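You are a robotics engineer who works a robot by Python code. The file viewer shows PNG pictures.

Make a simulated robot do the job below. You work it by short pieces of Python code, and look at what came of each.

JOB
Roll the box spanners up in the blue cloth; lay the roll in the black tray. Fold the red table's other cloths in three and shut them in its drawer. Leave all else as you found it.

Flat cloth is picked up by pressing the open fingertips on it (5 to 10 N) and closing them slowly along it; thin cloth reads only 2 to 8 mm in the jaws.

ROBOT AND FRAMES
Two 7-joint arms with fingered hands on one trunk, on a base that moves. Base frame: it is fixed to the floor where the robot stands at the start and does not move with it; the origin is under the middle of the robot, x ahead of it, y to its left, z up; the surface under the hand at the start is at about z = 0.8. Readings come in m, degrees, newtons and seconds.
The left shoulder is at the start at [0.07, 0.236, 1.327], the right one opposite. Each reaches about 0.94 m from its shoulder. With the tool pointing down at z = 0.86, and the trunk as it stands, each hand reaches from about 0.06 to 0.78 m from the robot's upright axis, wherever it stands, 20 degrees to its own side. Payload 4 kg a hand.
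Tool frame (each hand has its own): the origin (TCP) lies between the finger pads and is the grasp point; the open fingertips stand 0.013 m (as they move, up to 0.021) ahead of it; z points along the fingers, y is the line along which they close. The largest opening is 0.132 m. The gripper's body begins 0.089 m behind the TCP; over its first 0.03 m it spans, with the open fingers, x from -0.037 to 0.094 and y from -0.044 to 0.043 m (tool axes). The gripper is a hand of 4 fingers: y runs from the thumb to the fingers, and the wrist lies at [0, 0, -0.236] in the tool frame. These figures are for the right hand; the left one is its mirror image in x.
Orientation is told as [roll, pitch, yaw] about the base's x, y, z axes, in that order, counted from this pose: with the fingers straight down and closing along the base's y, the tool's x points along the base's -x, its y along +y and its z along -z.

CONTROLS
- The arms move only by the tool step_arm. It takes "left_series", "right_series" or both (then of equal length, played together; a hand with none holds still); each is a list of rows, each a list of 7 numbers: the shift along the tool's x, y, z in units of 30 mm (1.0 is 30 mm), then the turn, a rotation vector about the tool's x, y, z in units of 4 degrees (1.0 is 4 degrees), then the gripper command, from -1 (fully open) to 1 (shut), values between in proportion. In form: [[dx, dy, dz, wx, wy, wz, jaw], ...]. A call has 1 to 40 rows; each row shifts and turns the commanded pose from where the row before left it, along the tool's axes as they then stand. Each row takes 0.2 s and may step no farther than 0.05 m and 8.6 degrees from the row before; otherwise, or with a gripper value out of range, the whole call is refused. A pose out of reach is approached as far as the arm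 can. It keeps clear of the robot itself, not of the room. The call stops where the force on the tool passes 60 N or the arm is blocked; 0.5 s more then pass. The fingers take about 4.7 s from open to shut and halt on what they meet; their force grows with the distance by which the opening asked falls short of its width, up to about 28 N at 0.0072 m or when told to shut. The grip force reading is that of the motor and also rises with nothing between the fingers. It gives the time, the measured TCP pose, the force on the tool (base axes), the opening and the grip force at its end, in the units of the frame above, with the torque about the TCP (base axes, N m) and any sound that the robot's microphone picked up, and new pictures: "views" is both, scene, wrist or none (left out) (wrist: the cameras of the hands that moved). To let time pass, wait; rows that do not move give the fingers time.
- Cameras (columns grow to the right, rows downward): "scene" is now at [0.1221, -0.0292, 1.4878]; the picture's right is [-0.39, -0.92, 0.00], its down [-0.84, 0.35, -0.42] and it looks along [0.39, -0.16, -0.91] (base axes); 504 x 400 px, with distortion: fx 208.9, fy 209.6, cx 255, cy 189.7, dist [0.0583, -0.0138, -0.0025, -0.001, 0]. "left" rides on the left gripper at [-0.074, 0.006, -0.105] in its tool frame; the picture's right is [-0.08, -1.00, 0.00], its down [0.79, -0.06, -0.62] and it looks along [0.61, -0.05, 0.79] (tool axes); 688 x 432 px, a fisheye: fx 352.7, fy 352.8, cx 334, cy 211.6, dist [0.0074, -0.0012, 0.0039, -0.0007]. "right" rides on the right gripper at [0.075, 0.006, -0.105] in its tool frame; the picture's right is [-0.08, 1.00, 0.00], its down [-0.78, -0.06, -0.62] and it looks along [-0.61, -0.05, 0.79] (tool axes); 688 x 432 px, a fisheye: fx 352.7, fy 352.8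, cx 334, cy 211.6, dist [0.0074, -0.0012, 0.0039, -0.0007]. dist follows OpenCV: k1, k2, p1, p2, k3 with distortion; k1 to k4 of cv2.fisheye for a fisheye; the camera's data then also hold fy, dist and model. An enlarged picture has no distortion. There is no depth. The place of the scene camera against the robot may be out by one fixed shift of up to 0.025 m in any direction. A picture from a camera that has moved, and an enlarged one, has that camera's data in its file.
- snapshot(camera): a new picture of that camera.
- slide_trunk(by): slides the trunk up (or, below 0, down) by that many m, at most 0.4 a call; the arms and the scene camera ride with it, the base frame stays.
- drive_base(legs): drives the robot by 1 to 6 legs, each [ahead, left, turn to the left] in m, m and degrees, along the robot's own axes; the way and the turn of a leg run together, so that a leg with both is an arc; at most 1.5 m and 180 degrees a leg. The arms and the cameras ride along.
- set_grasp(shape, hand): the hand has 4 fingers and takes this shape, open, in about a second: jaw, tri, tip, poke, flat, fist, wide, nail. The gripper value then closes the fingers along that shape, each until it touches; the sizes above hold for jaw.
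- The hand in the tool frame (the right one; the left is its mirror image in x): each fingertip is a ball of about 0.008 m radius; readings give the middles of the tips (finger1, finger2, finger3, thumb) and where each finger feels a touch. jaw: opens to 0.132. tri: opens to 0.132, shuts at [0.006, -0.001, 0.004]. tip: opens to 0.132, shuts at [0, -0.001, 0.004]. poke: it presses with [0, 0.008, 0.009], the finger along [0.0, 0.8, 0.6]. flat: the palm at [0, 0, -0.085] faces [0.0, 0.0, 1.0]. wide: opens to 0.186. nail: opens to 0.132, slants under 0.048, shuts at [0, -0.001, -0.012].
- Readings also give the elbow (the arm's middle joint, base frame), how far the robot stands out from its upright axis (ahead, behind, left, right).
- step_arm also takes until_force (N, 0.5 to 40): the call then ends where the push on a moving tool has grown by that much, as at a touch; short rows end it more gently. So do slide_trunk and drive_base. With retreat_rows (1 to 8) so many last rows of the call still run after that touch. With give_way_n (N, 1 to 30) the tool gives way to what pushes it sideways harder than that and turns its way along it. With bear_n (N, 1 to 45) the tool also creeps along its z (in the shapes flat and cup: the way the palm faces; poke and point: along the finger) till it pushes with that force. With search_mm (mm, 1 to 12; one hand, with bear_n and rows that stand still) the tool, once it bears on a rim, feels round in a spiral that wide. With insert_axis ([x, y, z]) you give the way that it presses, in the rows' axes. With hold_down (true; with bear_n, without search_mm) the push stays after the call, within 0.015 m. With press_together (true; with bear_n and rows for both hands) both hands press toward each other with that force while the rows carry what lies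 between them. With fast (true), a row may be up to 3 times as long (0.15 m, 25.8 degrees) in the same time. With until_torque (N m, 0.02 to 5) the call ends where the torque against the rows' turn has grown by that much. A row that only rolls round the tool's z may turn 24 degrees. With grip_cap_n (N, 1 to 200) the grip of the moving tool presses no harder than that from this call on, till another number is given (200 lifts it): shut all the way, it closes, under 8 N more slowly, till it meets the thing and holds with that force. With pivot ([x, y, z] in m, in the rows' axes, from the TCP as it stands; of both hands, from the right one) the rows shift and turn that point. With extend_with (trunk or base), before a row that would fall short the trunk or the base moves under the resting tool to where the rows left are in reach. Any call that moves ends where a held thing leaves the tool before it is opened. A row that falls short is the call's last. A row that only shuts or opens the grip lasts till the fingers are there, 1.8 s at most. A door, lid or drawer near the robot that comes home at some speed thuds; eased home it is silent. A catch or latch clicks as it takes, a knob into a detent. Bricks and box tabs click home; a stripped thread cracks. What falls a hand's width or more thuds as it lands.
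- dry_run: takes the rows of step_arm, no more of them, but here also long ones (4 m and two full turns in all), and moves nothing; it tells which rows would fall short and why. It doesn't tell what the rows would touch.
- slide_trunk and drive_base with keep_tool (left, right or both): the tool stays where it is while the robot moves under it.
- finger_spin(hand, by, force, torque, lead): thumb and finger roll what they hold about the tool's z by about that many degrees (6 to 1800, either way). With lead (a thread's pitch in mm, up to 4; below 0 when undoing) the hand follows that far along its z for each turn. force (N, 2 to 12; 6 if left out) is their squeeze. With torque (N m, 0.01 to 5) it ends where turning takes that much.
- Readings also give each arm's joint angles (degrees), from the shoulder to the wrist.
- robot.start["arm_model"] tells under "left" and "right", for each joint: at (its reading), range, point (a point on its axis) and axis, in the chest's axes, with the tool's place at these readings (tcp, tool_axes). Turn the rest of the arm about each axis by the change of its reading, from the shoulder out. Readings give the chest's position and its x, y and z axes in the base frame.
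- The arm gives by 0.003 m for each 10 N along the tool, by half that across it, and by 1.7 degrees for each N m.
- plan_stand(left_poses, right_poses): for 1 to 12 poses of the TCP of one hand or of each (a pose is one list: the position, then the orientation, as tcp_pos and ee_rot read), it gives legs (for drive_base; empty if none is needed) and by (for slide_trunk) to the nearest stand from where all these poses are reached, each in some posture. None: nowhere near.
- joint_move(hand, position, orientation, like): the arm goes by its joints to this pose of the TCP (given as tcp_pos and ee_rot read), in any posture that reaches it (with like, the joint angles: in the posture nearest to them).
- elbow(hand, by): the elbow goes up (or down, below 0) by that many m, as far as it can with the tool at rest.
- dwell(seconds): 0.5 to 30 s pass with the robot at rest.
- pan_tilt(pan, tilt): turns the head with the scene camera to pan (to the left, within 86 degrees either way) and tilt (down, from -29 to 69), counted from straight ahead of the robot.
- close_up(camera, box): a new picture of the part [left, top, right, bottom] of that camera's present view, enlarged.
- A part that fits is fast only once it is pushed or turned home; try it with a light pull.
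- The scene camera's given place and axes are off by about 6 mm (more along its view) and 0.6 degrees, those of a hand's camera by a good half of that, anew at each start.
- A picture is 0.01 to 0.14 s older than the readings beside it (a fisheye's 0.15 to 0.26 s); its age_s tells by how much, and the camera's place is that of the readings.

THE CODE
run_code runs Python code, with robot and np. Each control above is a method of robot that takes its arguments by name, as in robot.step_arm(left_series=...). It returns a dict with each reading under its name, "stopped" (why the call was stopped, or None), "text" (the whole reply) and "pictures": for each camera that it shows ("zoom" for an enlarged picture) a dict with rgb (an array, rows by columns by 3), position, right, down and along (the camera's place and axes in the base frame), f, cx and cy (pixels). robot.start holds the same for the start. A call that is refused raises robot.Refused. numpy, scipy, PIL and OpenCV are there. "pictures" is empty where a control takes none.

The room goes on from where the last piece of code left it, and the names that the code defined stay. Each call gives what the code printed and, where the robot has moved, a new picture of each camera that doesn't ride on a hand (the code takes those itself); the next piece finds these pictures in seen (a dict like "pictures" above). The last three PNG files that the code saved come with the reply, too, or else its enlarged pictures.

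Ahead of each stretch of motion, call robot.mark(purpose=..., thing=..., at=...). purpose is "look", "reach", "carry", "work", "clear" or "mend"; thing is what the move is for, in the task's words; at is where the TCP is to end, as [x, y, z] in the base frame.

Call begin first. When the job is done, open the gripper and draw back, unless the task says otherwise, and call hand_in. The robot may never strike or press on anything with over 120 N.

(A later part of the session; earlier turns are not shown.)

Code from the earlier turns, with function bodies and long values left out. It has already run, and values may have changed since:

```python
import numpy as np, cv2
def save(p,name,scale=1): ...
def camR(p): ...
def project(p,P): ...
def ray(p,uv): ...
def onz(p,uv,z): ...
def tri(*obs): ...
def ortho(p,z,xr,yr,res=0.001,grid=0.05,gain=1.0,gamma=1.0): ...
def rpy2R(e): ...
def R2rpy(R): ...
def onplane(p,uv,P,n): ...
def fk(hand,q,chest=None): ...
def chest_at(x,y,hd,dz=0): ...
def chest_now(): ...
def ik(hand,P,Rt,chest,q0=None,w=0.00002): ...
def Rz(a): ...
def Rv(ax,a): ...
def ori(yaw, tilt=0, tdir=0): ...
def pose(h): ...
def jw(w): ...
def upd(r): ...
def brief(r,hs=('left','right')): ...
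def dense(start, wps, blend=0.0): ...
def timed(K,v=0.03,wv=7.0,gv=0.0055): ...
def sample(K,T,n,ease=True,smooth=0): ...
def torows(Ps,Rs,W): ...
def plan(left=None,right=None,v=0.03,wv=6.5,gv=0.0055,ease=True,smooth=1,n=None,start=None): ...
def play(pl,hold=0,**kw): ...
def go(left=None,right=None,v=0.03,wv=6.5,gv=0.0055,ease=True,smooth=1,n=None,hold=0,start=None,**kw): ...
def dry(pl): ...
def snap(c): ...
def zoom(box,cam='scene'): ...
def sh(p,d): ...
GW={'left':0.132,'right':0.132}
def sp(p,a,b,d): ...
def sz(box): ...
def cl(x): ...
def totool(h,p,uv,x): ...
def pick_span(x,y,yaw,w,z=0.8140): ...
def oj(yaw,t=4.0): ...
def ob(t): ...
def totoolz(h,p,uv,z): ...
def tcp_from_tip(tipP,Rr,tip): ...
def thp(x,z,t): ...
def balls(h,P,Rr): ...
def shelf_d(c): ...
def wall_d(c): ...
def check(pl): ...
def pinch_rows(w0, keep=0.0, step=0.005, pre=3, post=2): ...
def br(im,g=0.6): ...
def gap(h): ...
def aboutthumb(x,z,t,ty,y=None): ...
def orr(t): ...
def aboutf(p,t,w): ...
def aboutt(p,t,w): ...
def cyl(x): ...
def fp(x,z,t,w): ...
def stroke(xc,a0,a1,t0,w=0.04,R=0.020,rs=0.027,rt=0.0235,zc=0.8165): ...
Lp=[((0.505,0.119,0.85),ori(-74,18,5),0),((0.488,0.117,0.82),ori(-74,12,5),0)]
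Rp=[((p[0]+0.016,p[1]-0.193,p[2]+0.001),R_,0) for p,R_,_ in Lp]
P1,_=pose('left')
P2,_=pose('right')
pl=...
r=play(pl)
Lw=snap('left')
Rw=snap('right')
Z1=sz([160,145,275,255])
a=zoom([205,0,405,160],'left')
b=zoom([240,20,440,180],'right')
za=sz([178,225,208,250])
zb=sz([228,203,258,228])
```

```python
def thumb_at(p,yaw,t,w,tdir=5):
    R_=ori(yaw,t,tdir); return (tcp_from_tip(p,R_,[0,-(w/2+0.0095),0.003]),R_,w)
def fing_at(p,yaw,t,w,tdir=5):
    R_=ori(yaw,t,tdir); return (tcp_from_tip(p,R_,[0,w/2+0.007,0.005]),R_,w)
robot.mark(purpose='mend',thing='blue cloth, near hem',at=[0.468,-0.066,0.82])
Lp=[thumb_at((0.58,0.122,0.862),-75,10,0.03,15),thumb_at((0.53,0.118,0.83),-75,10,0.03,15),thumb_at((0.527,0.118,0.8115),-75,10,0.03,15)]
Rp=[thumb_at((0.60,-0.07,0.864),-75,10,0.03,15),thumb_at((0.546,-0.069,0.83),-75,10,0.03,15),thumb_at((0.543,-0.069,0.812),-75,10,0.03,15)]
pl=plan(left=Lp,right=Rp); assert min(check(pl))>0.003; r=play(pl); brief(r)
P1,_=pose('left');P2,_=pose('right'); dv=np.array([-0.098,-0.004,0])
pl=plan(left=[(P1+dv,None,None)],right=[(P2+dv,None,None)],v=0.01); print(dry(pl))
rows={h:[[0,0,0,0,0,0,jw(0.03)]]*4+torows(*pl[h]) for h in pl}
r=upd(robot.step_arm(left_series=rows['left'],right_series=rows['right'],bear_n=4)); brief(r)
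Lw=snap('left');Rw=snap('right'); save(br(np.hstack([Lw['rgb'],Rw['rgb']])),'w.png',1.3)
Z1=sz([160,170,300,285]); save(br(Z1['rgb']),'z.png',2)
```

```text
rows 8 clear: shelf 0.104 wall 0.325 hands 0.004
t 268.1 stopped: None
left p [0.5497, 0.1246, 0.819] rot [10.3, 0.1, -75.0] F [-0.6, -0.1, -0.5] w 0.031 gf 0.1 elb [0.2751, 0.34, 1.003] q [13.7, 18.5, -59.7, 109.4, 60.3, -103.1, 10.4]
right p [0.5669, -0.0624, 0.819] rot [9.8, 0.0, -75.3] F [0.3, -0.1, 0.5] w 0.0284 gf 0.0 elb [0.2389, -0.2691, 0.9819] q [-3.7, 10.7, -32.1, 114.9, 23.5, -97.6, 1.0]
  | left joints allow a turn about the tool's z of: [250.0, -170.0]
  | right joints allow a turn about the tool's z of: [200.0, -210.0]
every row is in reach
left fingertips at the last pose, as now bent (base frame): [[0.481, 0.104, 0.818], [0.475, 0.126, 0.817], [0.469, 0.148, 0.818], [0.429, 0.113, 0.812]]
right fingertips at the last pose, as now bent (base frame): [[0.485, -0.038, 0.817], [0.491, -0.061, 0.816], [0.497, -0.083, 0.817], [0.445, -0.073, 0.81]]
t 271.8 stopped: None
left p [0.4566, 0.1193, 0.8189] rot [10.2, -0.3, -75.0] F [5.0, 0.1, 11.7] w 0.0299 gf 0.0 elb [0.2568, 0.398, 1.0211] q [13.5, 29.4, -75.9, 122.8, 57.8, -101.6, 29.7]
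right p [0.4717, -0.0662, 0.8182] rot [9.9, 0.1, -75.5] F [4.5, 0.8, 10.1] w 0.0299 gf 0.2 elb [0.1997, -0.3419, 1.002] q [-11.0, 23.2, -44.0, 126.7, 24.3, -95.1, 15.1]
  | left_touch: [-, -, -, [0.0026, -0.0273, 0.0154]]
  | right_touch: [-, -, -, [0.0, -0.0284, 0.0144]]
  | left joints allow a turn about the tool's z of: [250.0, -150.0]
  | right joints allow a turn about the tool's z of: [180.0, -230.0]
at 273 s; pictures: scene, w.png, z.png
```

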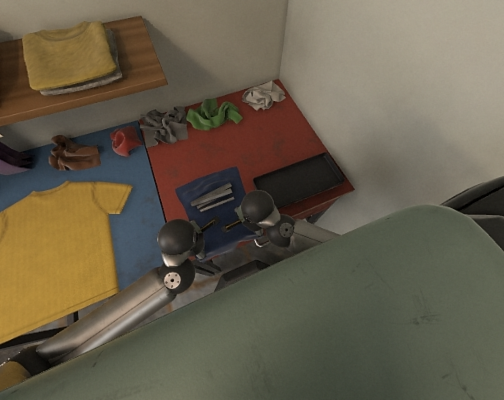

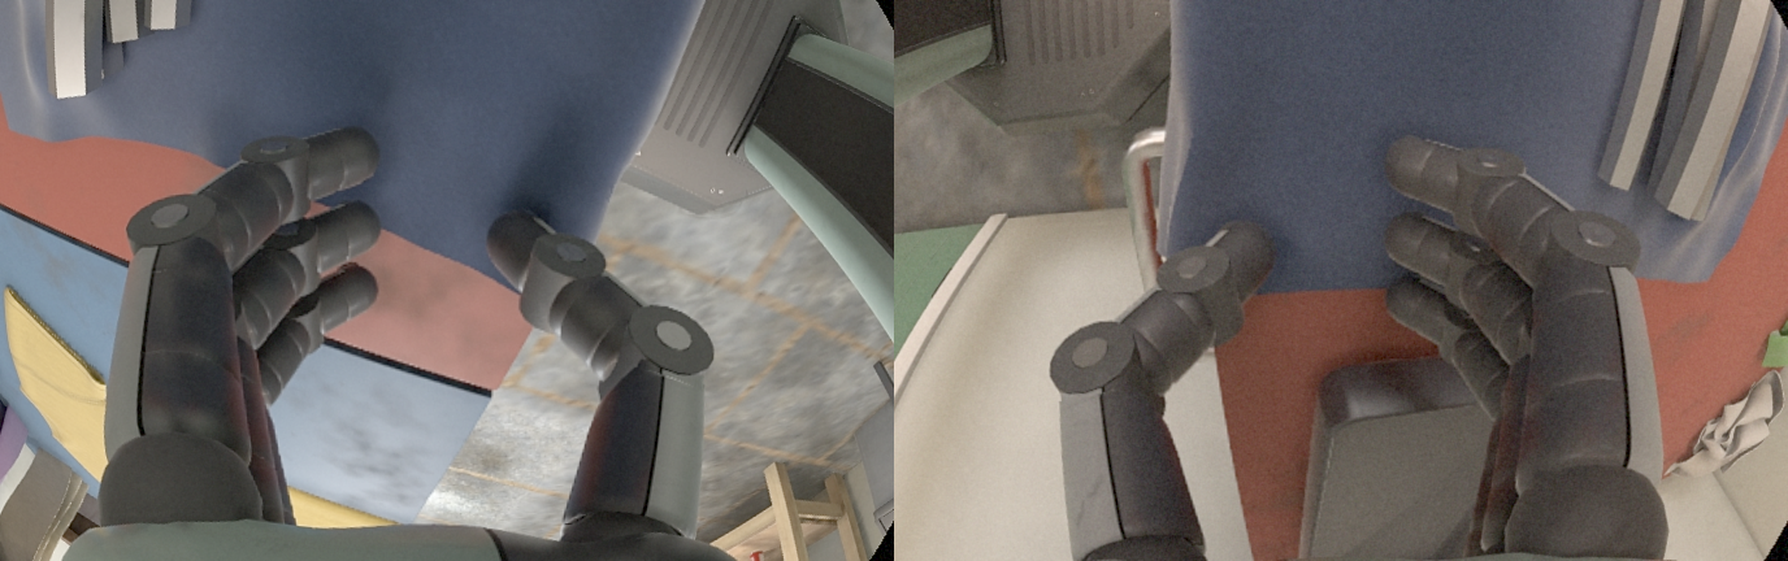

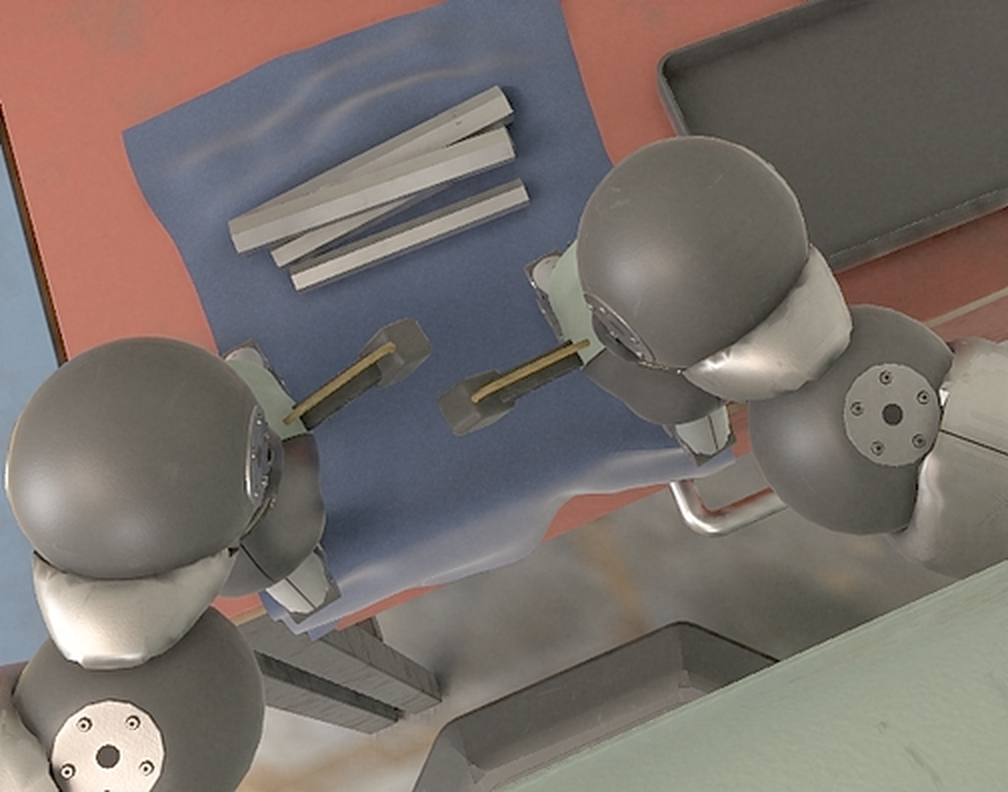

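```python
Zb=sz([165,160,260,215]); save(br(ortho(Zb,0.801,(0.52,0.76),(-0.14,0.2),0.0004,grid=0.02)),'o.png')
cL=onz(Z1,np.array((122,131))/2,0.801); print(cL)
P1,_=pose('left');P2,_=pose('right')
robot.mark(purpose='reach',thing='blue cloth, far corners',at=[0.66,-0.055,0.815])
pl=plan(left=[(P1+[0.003,0,0.03],None,0.03),((0.56,0.125,0.87),ori(-76,12,5),0.032),((0.635,0.128,0.845),ori(-77,4,5),0.034)],
        right=[(P2+[0.003,0,0.03],None,0.03),((0.58,-0.065,0.87),ori(-76,12,5),0.032),((0.66,-0.06,0.845),ori(-77,4,5),0.034)])
assert min(check(pl))>0.003; r=play(pl); brief(r)
Lw=snap('left');Rw=snap('right')
a=ortho(Lw,0.8,(0.56,0.74),(0.03,0.21),0.0004,grid=0.02); b=ortho(Rw,0.8,(0.56,0.74),(-0.14,0.04),0.0004,grid=0.02); save(br(np.hstack([a,b])),'w.png')
Z1=sz([175,215,285,290]); save(br(Z1['rgb']),'z.png',2)
```

```text
[0.6745 0.1619 0.801 ]
rows 10 clear: shelf 0.132 wall 0.340 hands -0.001
Traceback (most recent call last):
  File "code75", line 8, in <module>
    assert min(check(pl))>0.003; r=play(pl); brief(r)
           ^^^^^^^^^^^^^^^^^^^^
AssertionError
at 273 s; pictures: o.png
```

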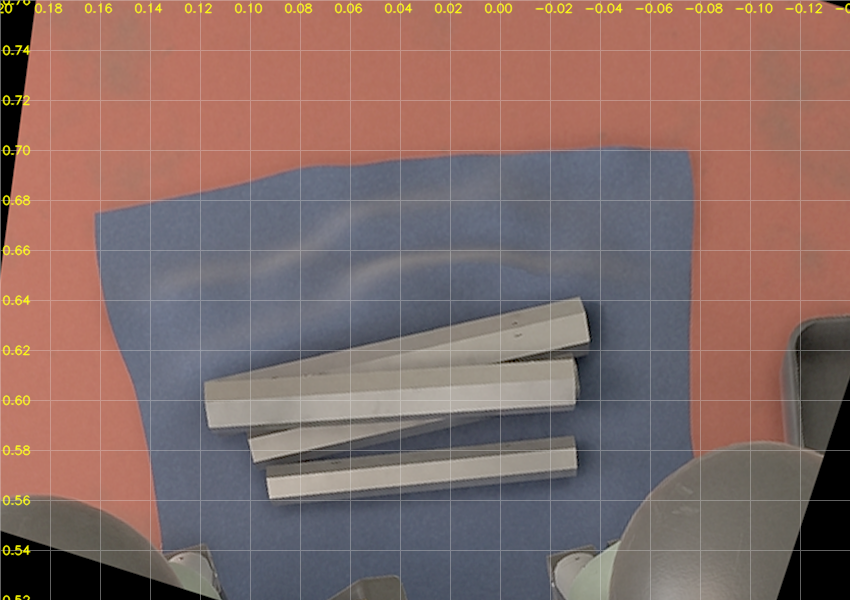

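```python
pl=plan(left=[(P1+[0.003,0.002,0.03],None,0.03),((0.56,0.135,0.875),ori(-75,12,5),0.032),((0.648,0.139,0.84),ori(-77,3,5),0.034)],
        right=[(P2+[0.003,-0.001,0.03],None,0.03),((0.575,-0.068,0.875),ori(-75,12,5),0.032),((0.670,-0.063,0.84),ori(-77,3,5),0.034)])
assert min(check(pl))>0.002; r=play(pl); brief(r)
Lw=snap('left');Rw=snap('right')
a=ortho(Lw,0.8,(0.56,0.74),(0.03,0.21),0.0004,grid=0.02); b=ortho(Rw,0.8,(0.56,0.74),(-0.14,0.04),0.0004,grid=0.02); save(br(np.hstack([a,b])),'w.png')
Z1=sz([175,215,285,290]); save(br(Z1['rgb']),'z.png',2)
```

```text
rows 10 clear: shelf 0.115 wall 0.336 hands 0.003
t 275.4 stopped: None
left p [0.644, 0.1399, 0.8342] rot [2.7, -0.1, -76.8] F [-0.5, 0.1, -0.6] w 0.0331 gf 0.0 elb [0.332, 0.2731, 1.011] q [20.9, 5.5, -41.1, 90.4, 55.8, -109.0, -7.4]
right p [0.6679, -0.0621, 0.8363] rot [2.9, -0.6, -76.7] F [0.8, -0.4, 0.8] w 0.0335 gf 0.0 elb [0.338, -0.2098, 0.9961] q [13.4, 1.7, -23.9, 95.7, 20.8, -105.5, -4.9]
  | left joints allow a turn about the tool's z of: [210.0, -190.0]
  | right joints allow a turn about the tool's z of: [210.0, -140.0]
at 275 s; pictures: scene, w.png, z.png
```

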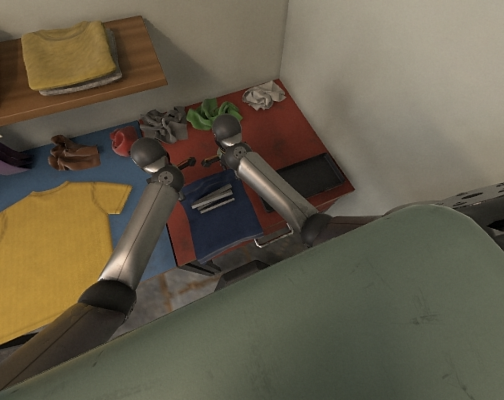

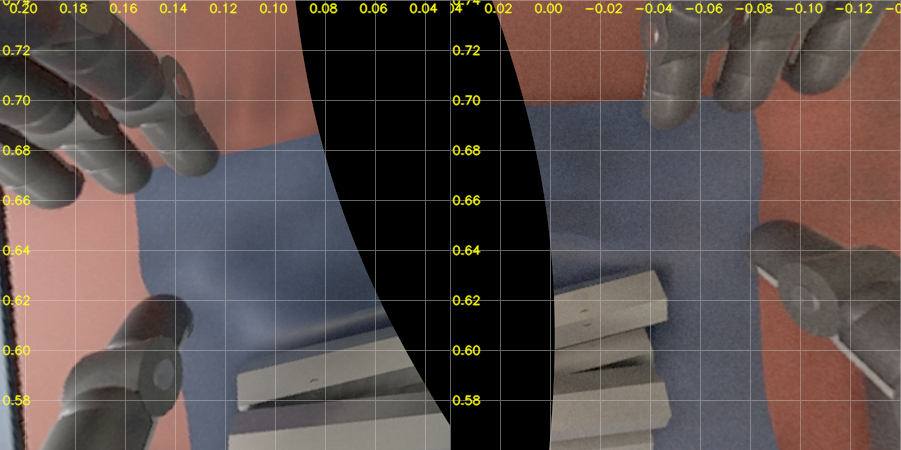

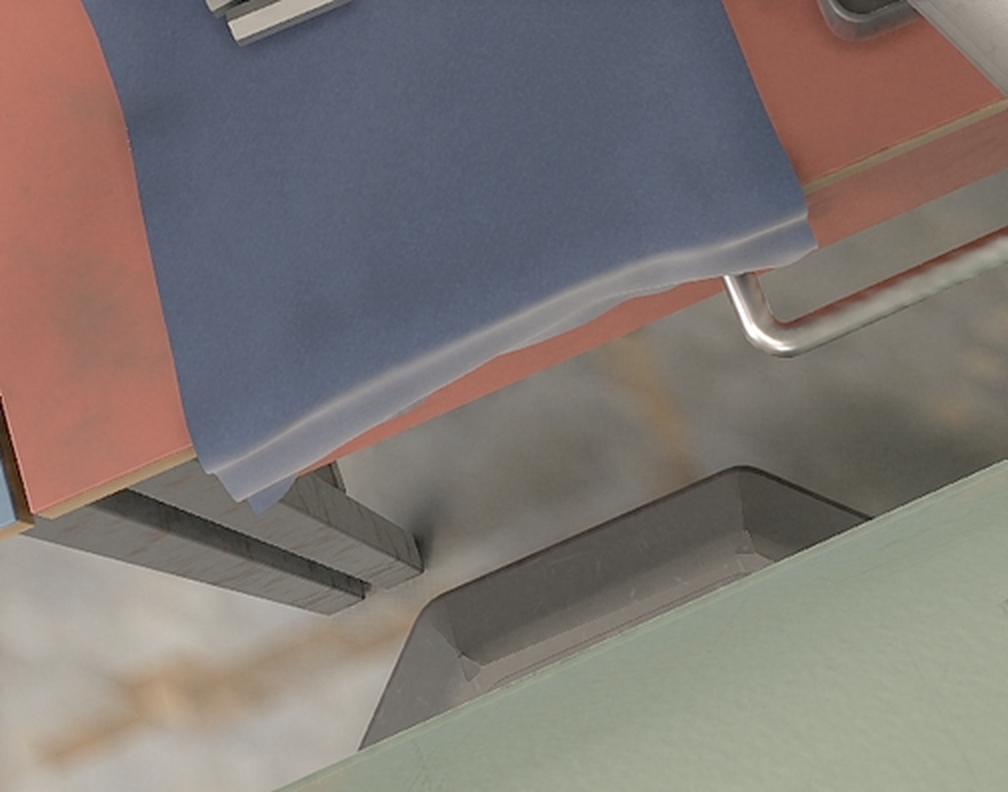

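```python
P1,R1=pose('left');P2,R2=pose('right')
# the commanded pose may still carry the offset of the press; go by measured differences
pl=plan(left=[((0.6455,0.134,0.814),ori(-77),0.034)],right=[((0.6715,-0.064,0.815),ori(-77),0.034)],n=4)
assert min(check(pl))>0.001; r=play(pl); brief(r)
robot.mark(purpose='work',thing='blue cloth, far corners',at=[0.668,-0.065,0.812])
rows=pinch_rows(0.034,0.2,step=0.004,pre=6,post=1)
r=upd(robot.step_arm(left_series=rows,right_series=rows,bear_n=7,grip_cap_n=16)); GW.update(left=0,right=0); brief(r); print(gap('left'),gap('right'))
a=zoom([240,70,460,290],'left'); b=zoom([230,70,450,290],'right'); save(br(np.hstack([a['rgb'],b['rgb']])),'w.png',1.1)
Z1=sz([160,160,275,270]); save(br(Z1['rgb']),'z.png',2)
```

```text
rows 4 clear: shelf 0.114 wall 0.334 hands 0.008
t 276.7 stopped: None
left p [0.6458, 0.134, 0.8141] rot [0.2, 0.0, -77.1] F [0.2, 0.0, -0.8] w 0.0331 gf 0.1 elb [0.3329, 0.252, 1.0109] q [20.5, 1.9, -38.0, 84.9, 54.7, -106.8, -9.9]
right p [0.6712, -0.0635, 0.815] rot [0.1, -0.1, -77.0] F [0.3, -0.1, 0.3] w 0.0335 gf 0.1 elb [0.3432, -0.199, 0.998] q [14.3, -0.3, -21.7, 90.1, 20.3, -104.1, -6.5]
  | left joints allow a turn about the tool's z of: [190.0, -200.0]
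  | right joints allow a turn about the tool's z of: [220.0, -130.0]
t 283.2 stopped: None
left p [0.6426, 0.1324, 0.8109] rot [0.5, -0.2, -77.1] F [-0.4, -0.2, 8.0] w 0.0022 gf 15.8 elb [0.3289, 0.2501, 1.009] q [19.8, 1.6, -37.8, 85.0, 54.7, -106.0, -9.9]
right p [0.6679, -0.0645, 0.8122] rot [0.5, -0.1, -76.9] F [0.8, 0.5, 8.0] w 0.0058 gf 15.3 elb [0.3389, -0.1999, 0.9969] q [13.6, -0.2, -21.6, 90.4, 20.2, -103.5, -6.6]
  | left joints allow a turn about the tool's z of: [190.0, -200.0]
  | right joints allow a turn about the tool's z of: [220.0, -140.0]
0.0127 0.0175
at 283 s; pictures: scene, w.png, z.png
```

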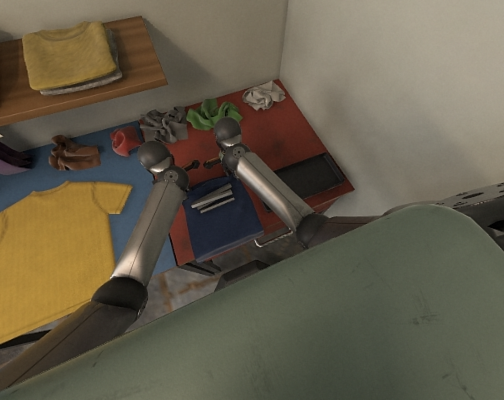

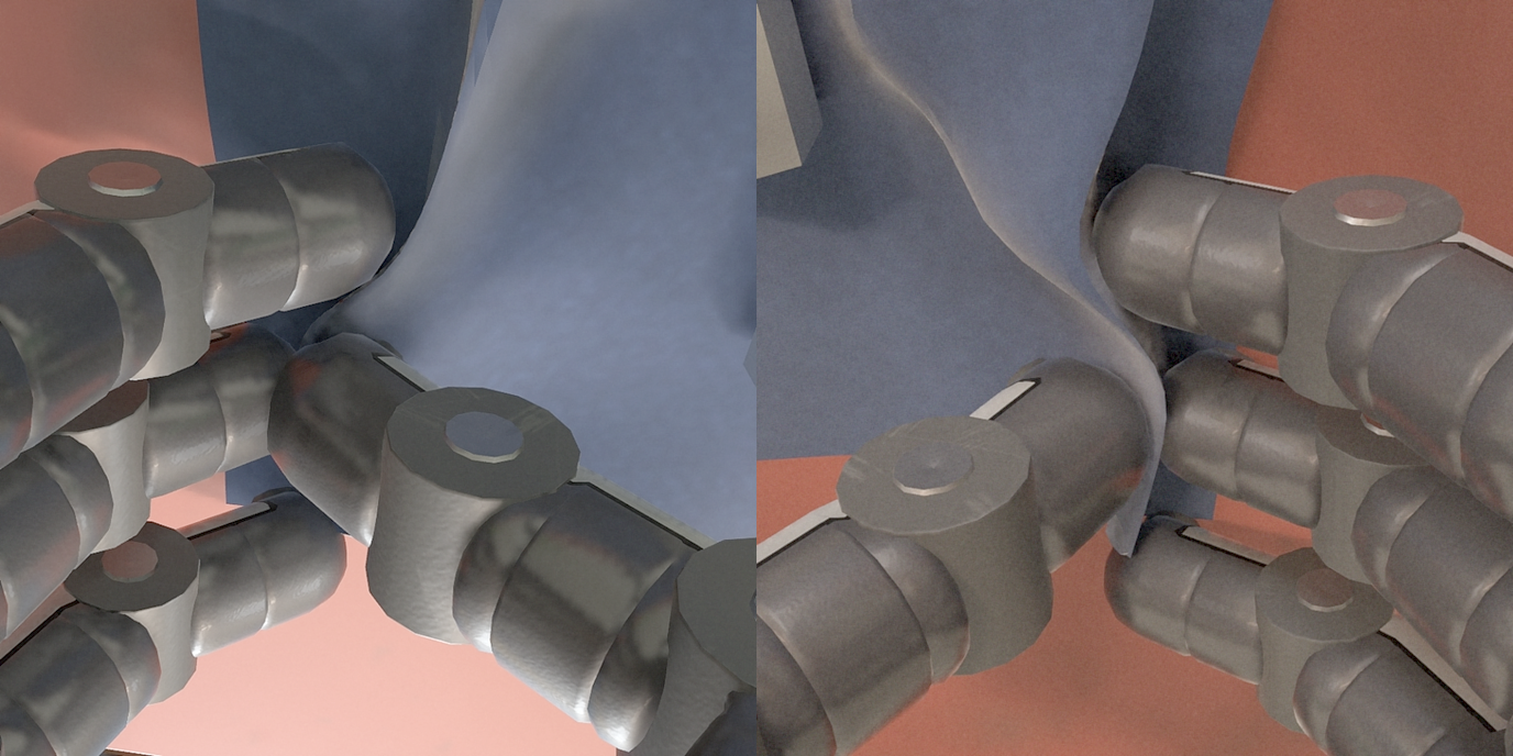

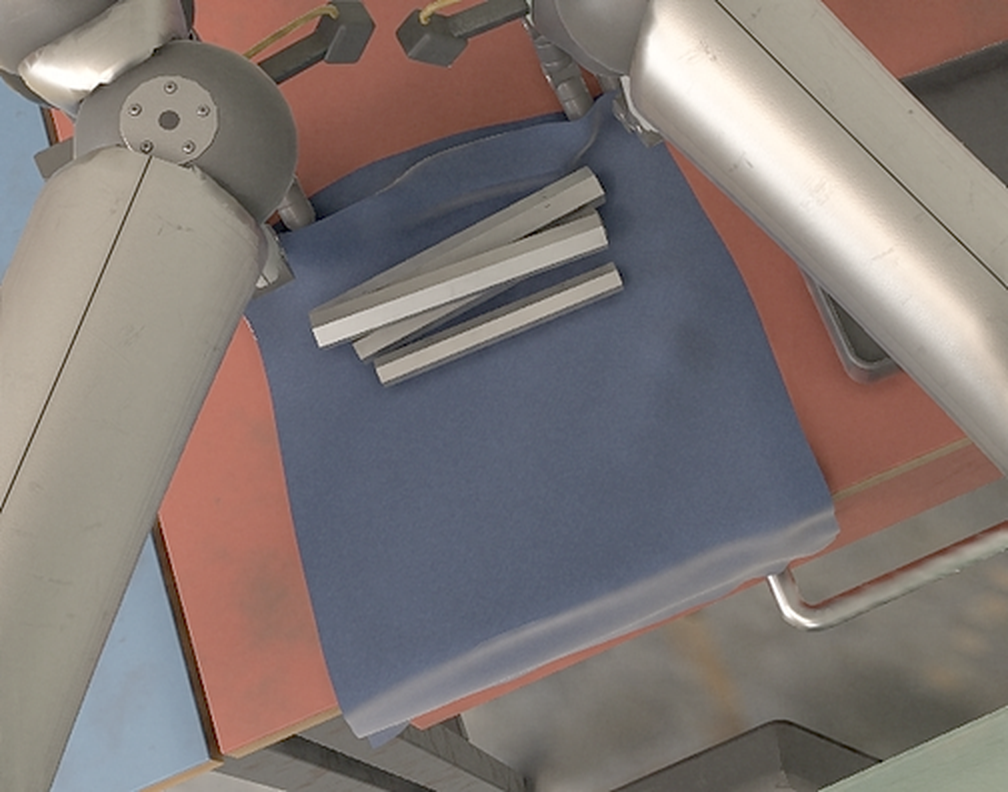

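```python
robot.mark(purpose='mend',thing='blue cloth, far left corner',at=[0.643,0.128,0.812])
P1,R1=pose('left')
r=go(left=[(P1+[0,0,0.012],None,0.0)],n=2,ease=False)
r=upd(robot.step_arm(left_series=[[0,0,0,0,0,0,jw(0.03)]])); GW['left']=0.03; brief(r)
Lw=snap('left'); save(br(ortho(Lw,0.802,(0.57,0.73),(0.05,0.21),0.0003,grid=0.02)),'o.png'); save(br(Lw['rgb']),'w.png',1.5)
```

```text
t 285.3 stopped: None
left p [0.6418, 0.133, 0.8189] rot [0.2, 0.0, -77.1] F [-0.1, 0.0, -0.7] w 0.0299 gf 0.0 elb [0.333, 0.256, 1.0099] q [20.5, 2.6, -38.9, 86.2, 54.4, -108.0, -8.7]
right p [0.668, -0.0645, 0.8121] rot [0.5, -0.1, -76.9] F [0.1, 0.1, 8.1] w 0.0058 gf 15.9 elb [0.338, -0.2001, 0.9968] q [13.6, -0.1, -21.6, 90.6, 20.2, -103.6, -6.5]
  | left_mean force: [-0.1, 0.11, -0.58]
  | right_mean force: [0.1, 0.13, 8.17]
  | left joints allow a turn about the tool's z of: [190.0, -190.0]
at 285 s; pictures: scene, o.png, w.png
```

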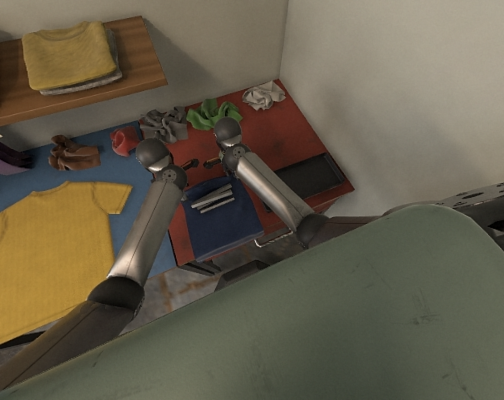

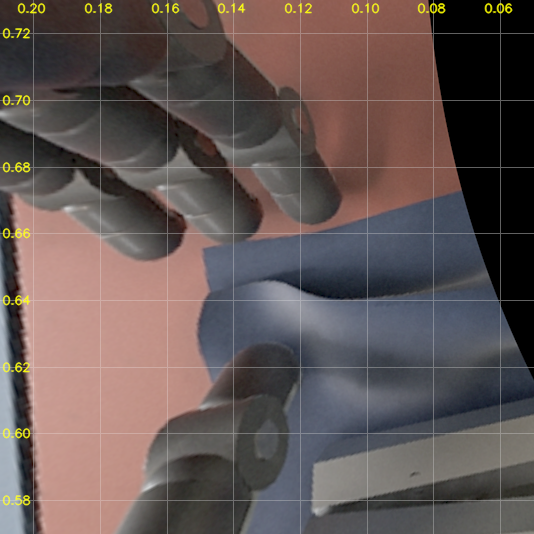

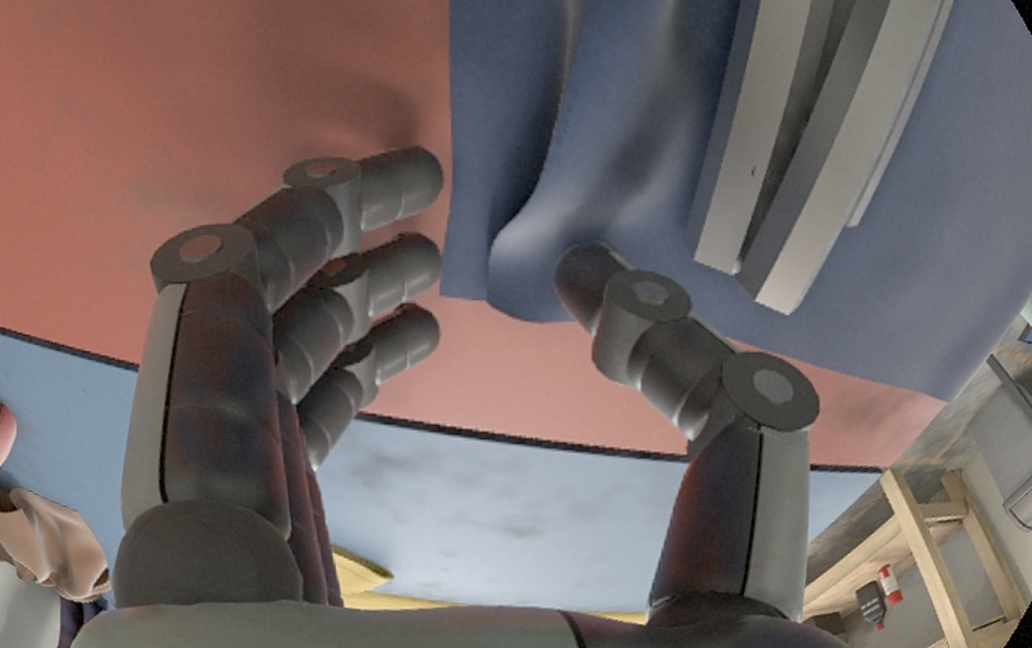

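```python
pl=plan(left=[((0.6345,0.1295,0.821),ori(-80,1.5,10),0.028),((0.634,0.129,0.8135),ori(-80,1.5,10),0.028)],n=4)
assert min(check(pl))>0.001; r=play(pl)
rows=pinch_rows(0.028,0,step=0.004,pre=4,post=1)
r=upd(robot.step_arm(left_series=rows,bear_n=5,grip_cap_n=16)); GW.update(left=0); brief(r,['left']); print(gap('left'),gap('right'))
a=zoom([240,70,460,290],'left'); save(br(a['rgb']),'w.png',1.1)
```

```text
rows 4 clear: shelf 0.116 wall 0.360 hands 0.002
t 290.5 stopped: None
left p [0.6353, 0.1289, 0.8109] rot [1.8, -0.1, -80.0] F [-1.5, 0.5, 8.4] w 0.0079 gf 15.6 elb [0.3201, 0.2542, 1.0051] q [18.3, 2.5, -39.0, 87.7, 53.7, -105.1, -10.5]
  | left_mean force: [-0.52, 0.17, 4.41]
  | right_mean force: [-0.02, 0.16, 8.53]
  | left joints allow a turn about the tool's z of: [200.0, -200.0]
0.02 0.0175
at 291 s; pictures: scene, w.png
```

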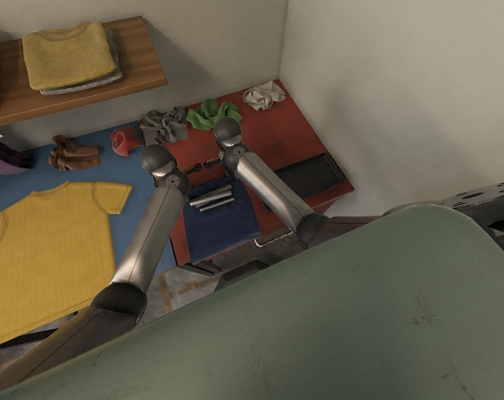

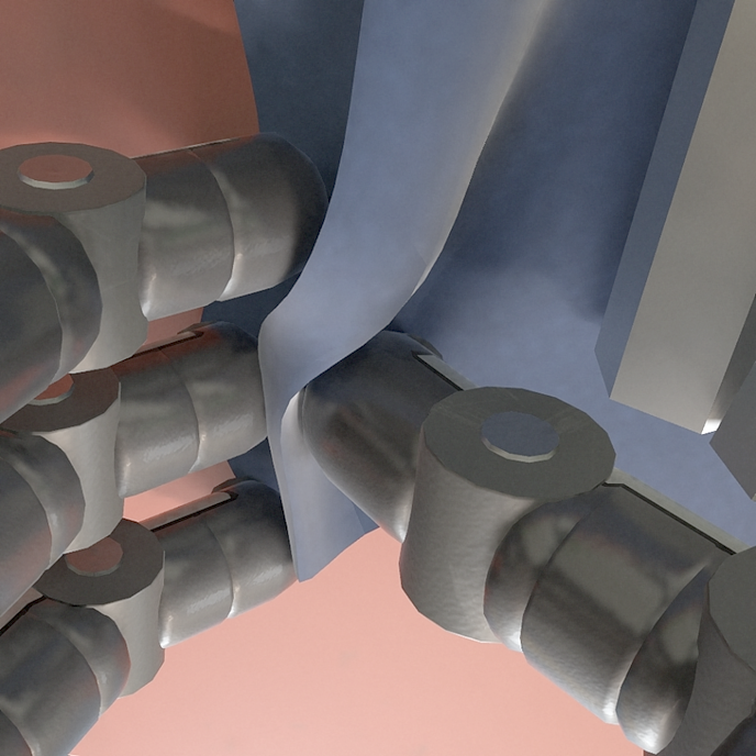

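```python
robot.mark(purpose='work',thing='blue cloth',at=[0.805,-0.05,0.822])
Lp=[((0.645,0.130,0.822),ori(-79,5,8),0),((0.787,0.143,0.824),ori(-77,18,5),0)]
Rp=[((0.674,-0.064,0.822),ori(-77,5,8),0),((0.806,-0.051,0.824),ori(-77,18,5),0)]
pl=plan(left=Lp,right=Rp,v=0.012); assert min(check(pl))>0.001; r=play(pl); brief(r); print(gap('left'),gap('right'))
Z1=sz([160,135,280,270]); save(br(Z1['rgb']),'z.png',2)
save(br(ortho(Z1,0.803,(0.40,0.84),(-0.14,0.2),0.0005,grid=0.02)),'o.png')
Lw=snap('left');Rw=snap('right'); save(br(np.hstack([Lw['rgb'],Rw['rgb']])),'w.png',1.3)
```

```text
rows 16 clear: shelf 0.053 wall 0.236 hands 0.002
t 294.4 stopped: None
left p [0.7862, 0.1427, 0.8197] rot [17.4, -2.2, -77.5] F [-1.6, -1.0, -1.2] w 0.0065 gf 16.1 elb [0.369, 0.1912, 1.0339] q [25.9, -10.1, -19.8, 69.8, 36.9, -78.7, -7.5]
right p [0.8057, -0.0507, 0.8195] rot [17.6, -2.2, -77.2] F [-0.2, 0.7, 0.6] w 0.0018 gf 16.6 elb [0.3921, -0.171, 1.023] q [23.6, -4.6, -16.4, 74.8, 16.9, -81.2, -8.0]
  | left joints allow a turn about the tool's z of: [350.0, 0.0]
  | right joints allow a turn about the tool's z of: [50.0, -330.0]
0.0201 0.017
at 294 s; pictures: scene, z.png, o.png, w.png
```

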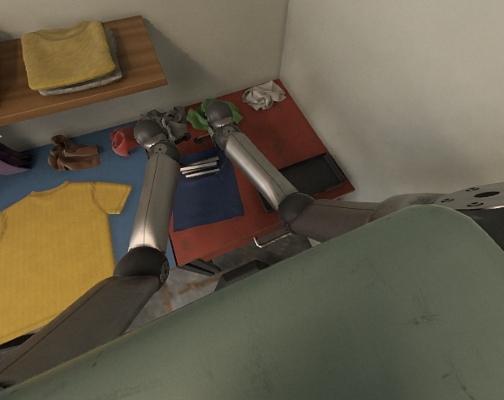

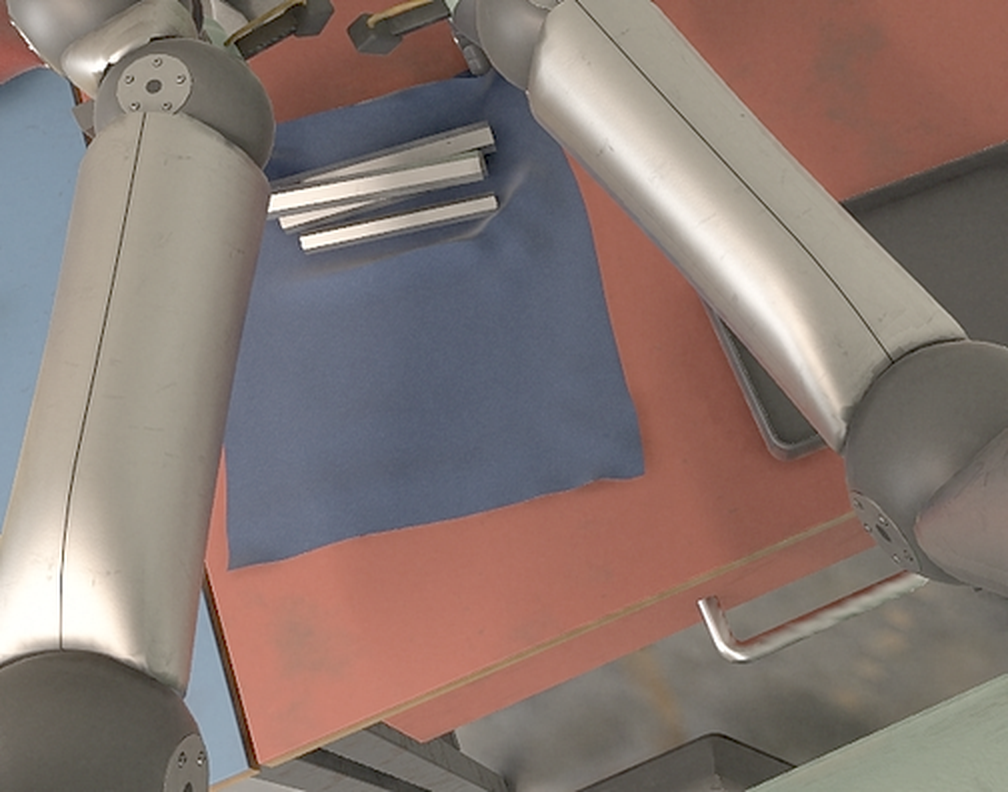

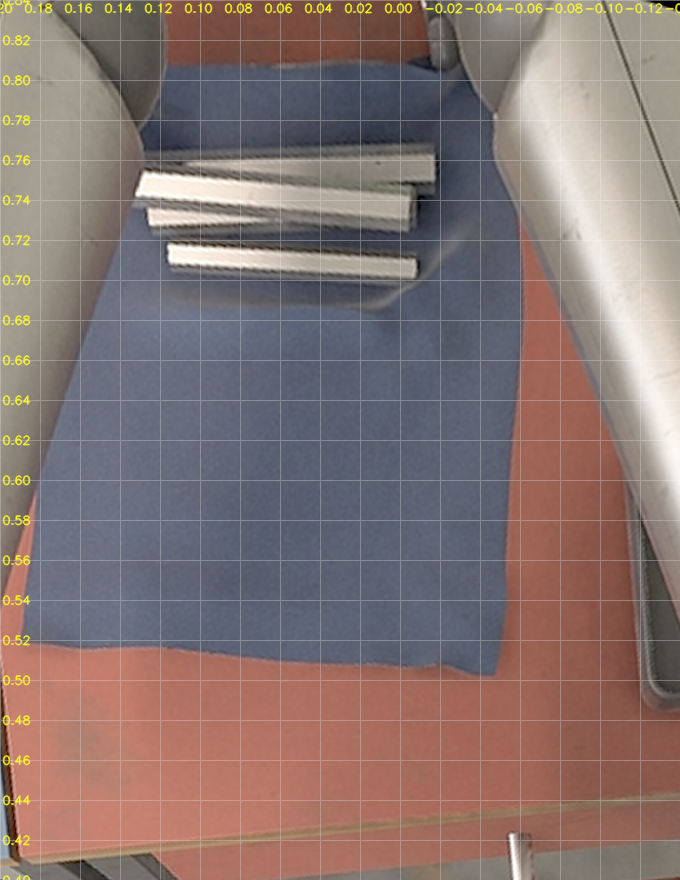

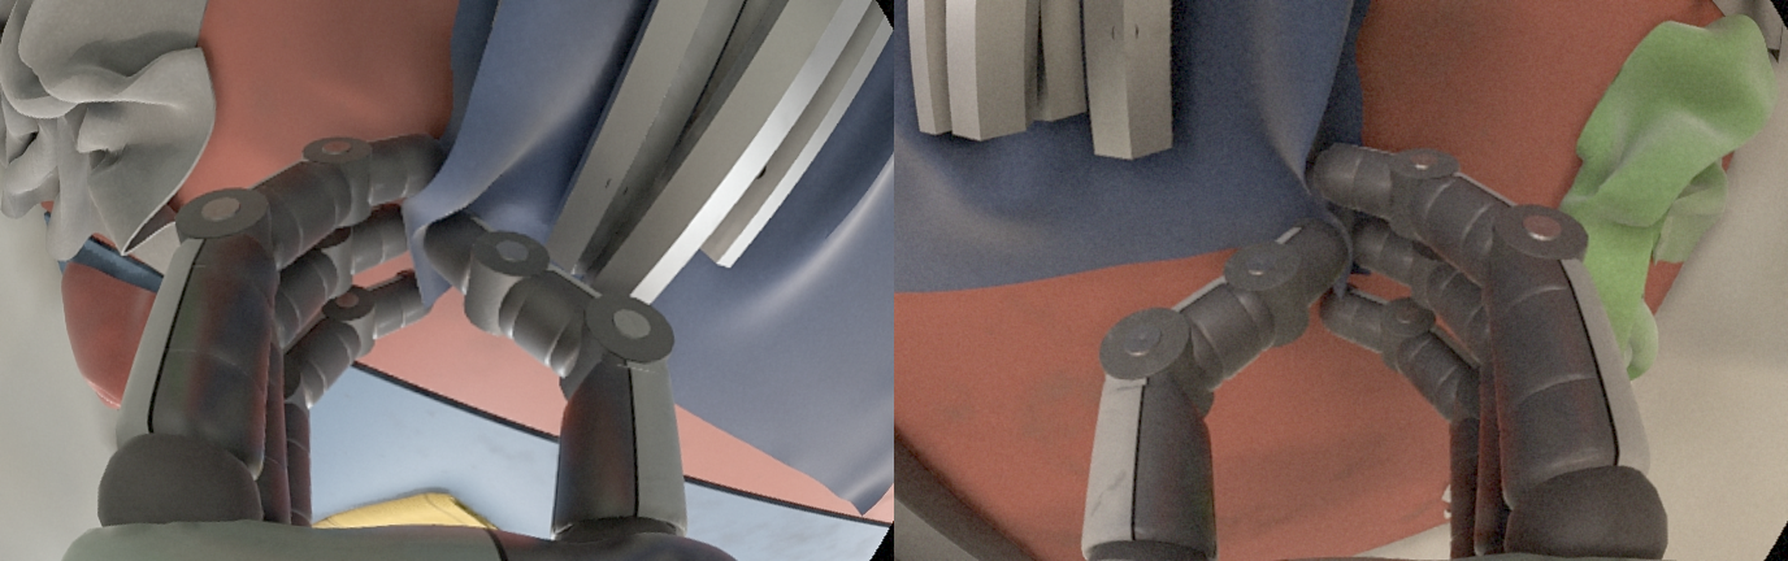

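```python
robot.mark(purpose='work',thing='blue cloth hem over the spanners',at=[0.652,-0.045,0.822])
st={'left':(Lp[-1][0],Lp[-1][1],0),'right':(Rp[-1][0],Rp[-1][1],0)}
Lp=[((0.778,0.147,0.845),ori(-78,20,3),0),((0.75,0.151,0.862),ori(-79,23,2),0),((0.715,0.153,0.863),ori(-80,25,0),0),((0.685,0.154,0.853),ori(-80,27,0),0),((0.667,0.155,0.835),ori(-80,28,0),0)]
Rp=[((0.793,-0.047,0.85),ori(-78,20,3),0),((0.76,-0.044,0.87),ori(-79,23,2),0),((0.715,-0.042,0.869),ori(-80,25,0),0),((0.676,-0.041,0.852),ori(-80,27,0),0),((0.653,-0.040,0.826),ori(-80,28,0),0)]
pl=plan(left=Lp,right=Rp,v=0.01,wv=4,start=st); assert min(check(pl))>0.001; r=play(pl); brief(r); print(gap('left'),gap('right'))
Z1=sz([155,135,255,215]); save(br(Z1['rgb']),'z.png',2)
Lw=snap('left');Rw=snap('right'); save(br(np.hstack([Lw['rgb'],Rw['rgb']])),'w.png',1.3)
a=ortho(Lw,0.812,(0.60,0.78),(0.05,0.23),0.0004,grid=0.02); b=ortho(Rw,0.812,(0.60,0.78),(-0.12,0.06),0.0004,grid=0.02); save(br(np.hstack([a,b])),'o.png')
```

```text
rows 22 clear: shelf 0.053 wall 0.236 hands 0.006
t 299.3 stopped: None
left p [0.6667, 0.1553, 0.8321] rot [27.3, -4.7, -81.3] F [-1.5, -3.3, -1.1] w 0.0061 gf 15.7 elb [0.2268, 0.24, 0.9808] q [1.7, 0.7, -28.1, 104.3, 41.8, -76.2, -9.9]
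right p [0.6526, -0.0403, 0.8224] rot [27.4, -4.5, -81.2] F [0.4, 2.0, 1.6] w 0.0011 gf 15.7 elb [0.308, -0.2991, 0.997] q [8.6, 17.9, -48.7, 106.9, 33.7, -81.5, 12.5]
  | left joints allow a turn about the tool's z of: [350.0, -30.0]
  | right joints allow a turn about the tool's z of: [110.0, -350.0]
0.0205 0.017
at 299 s; pictures: scene, z.png, w.png, o.png
```

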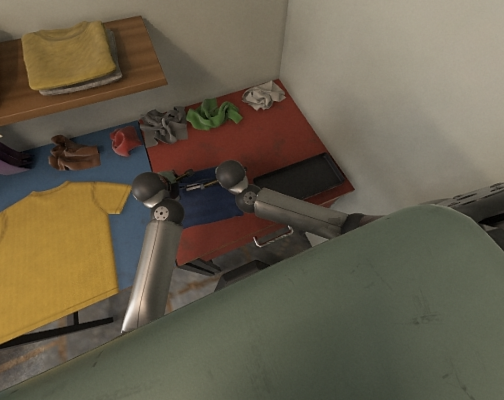

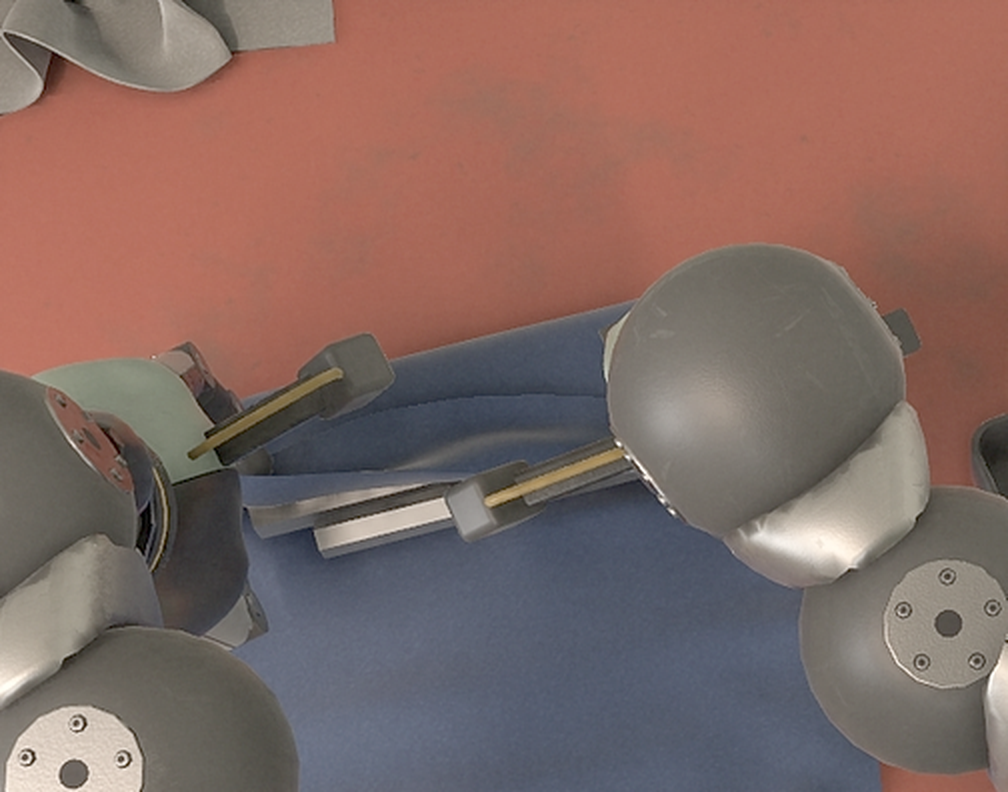

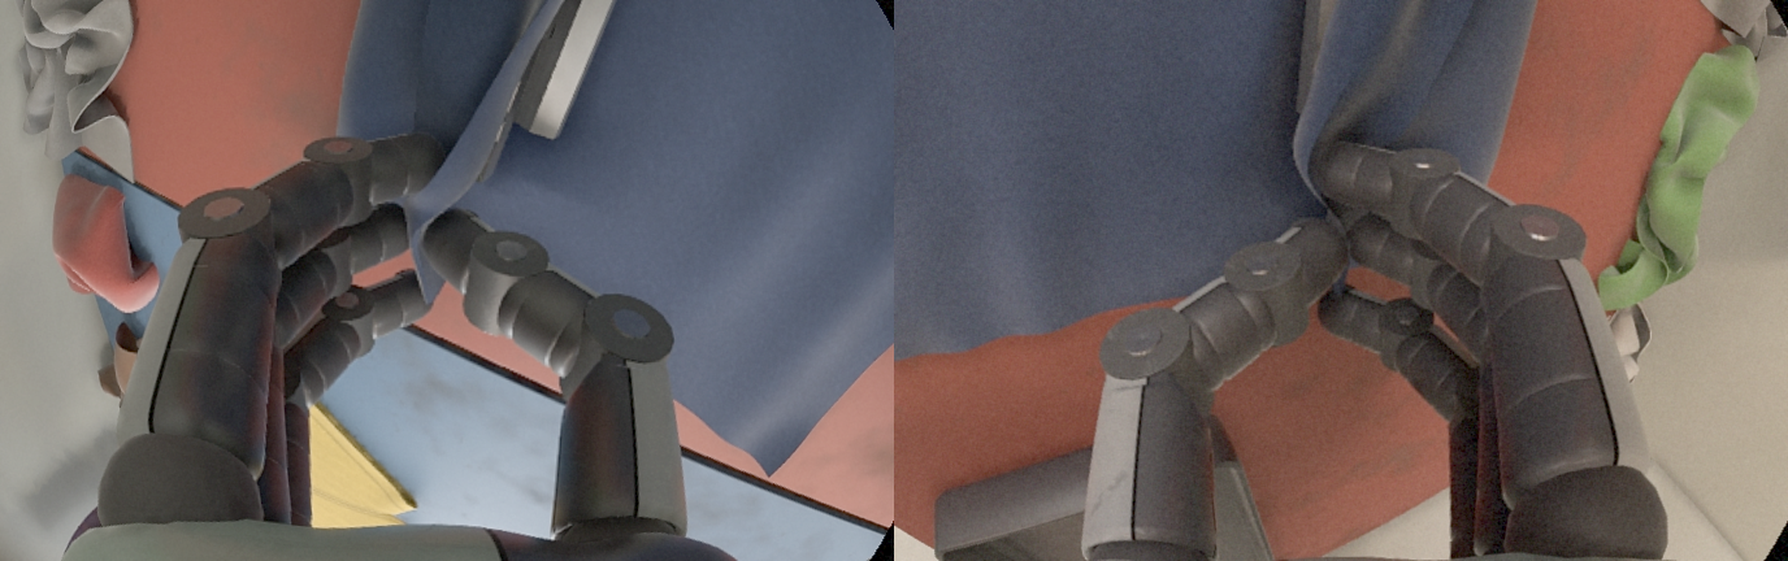

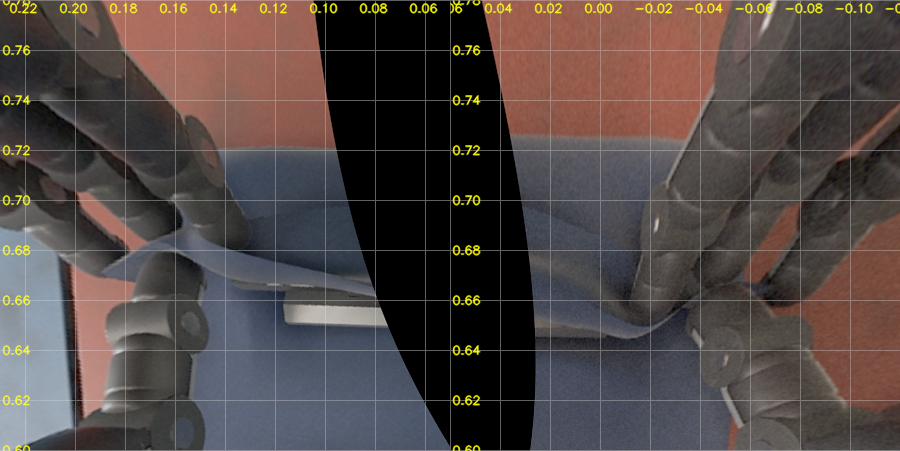

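```python
a=zoom([520,260,688,400],'left'); b=zoom([0,190,200,330],'right'); 
save(br(a['rgb'],0.5),'w.png',1.5); save(br(b['rgb'],0.5),'o.png',1.5)
Z1=sz([170,200,260,250]); save(br(Z1['rgb'],0.5),'z.png',2)
```

```text
at 299 s; pictures: w.png, o.png, z.png
```

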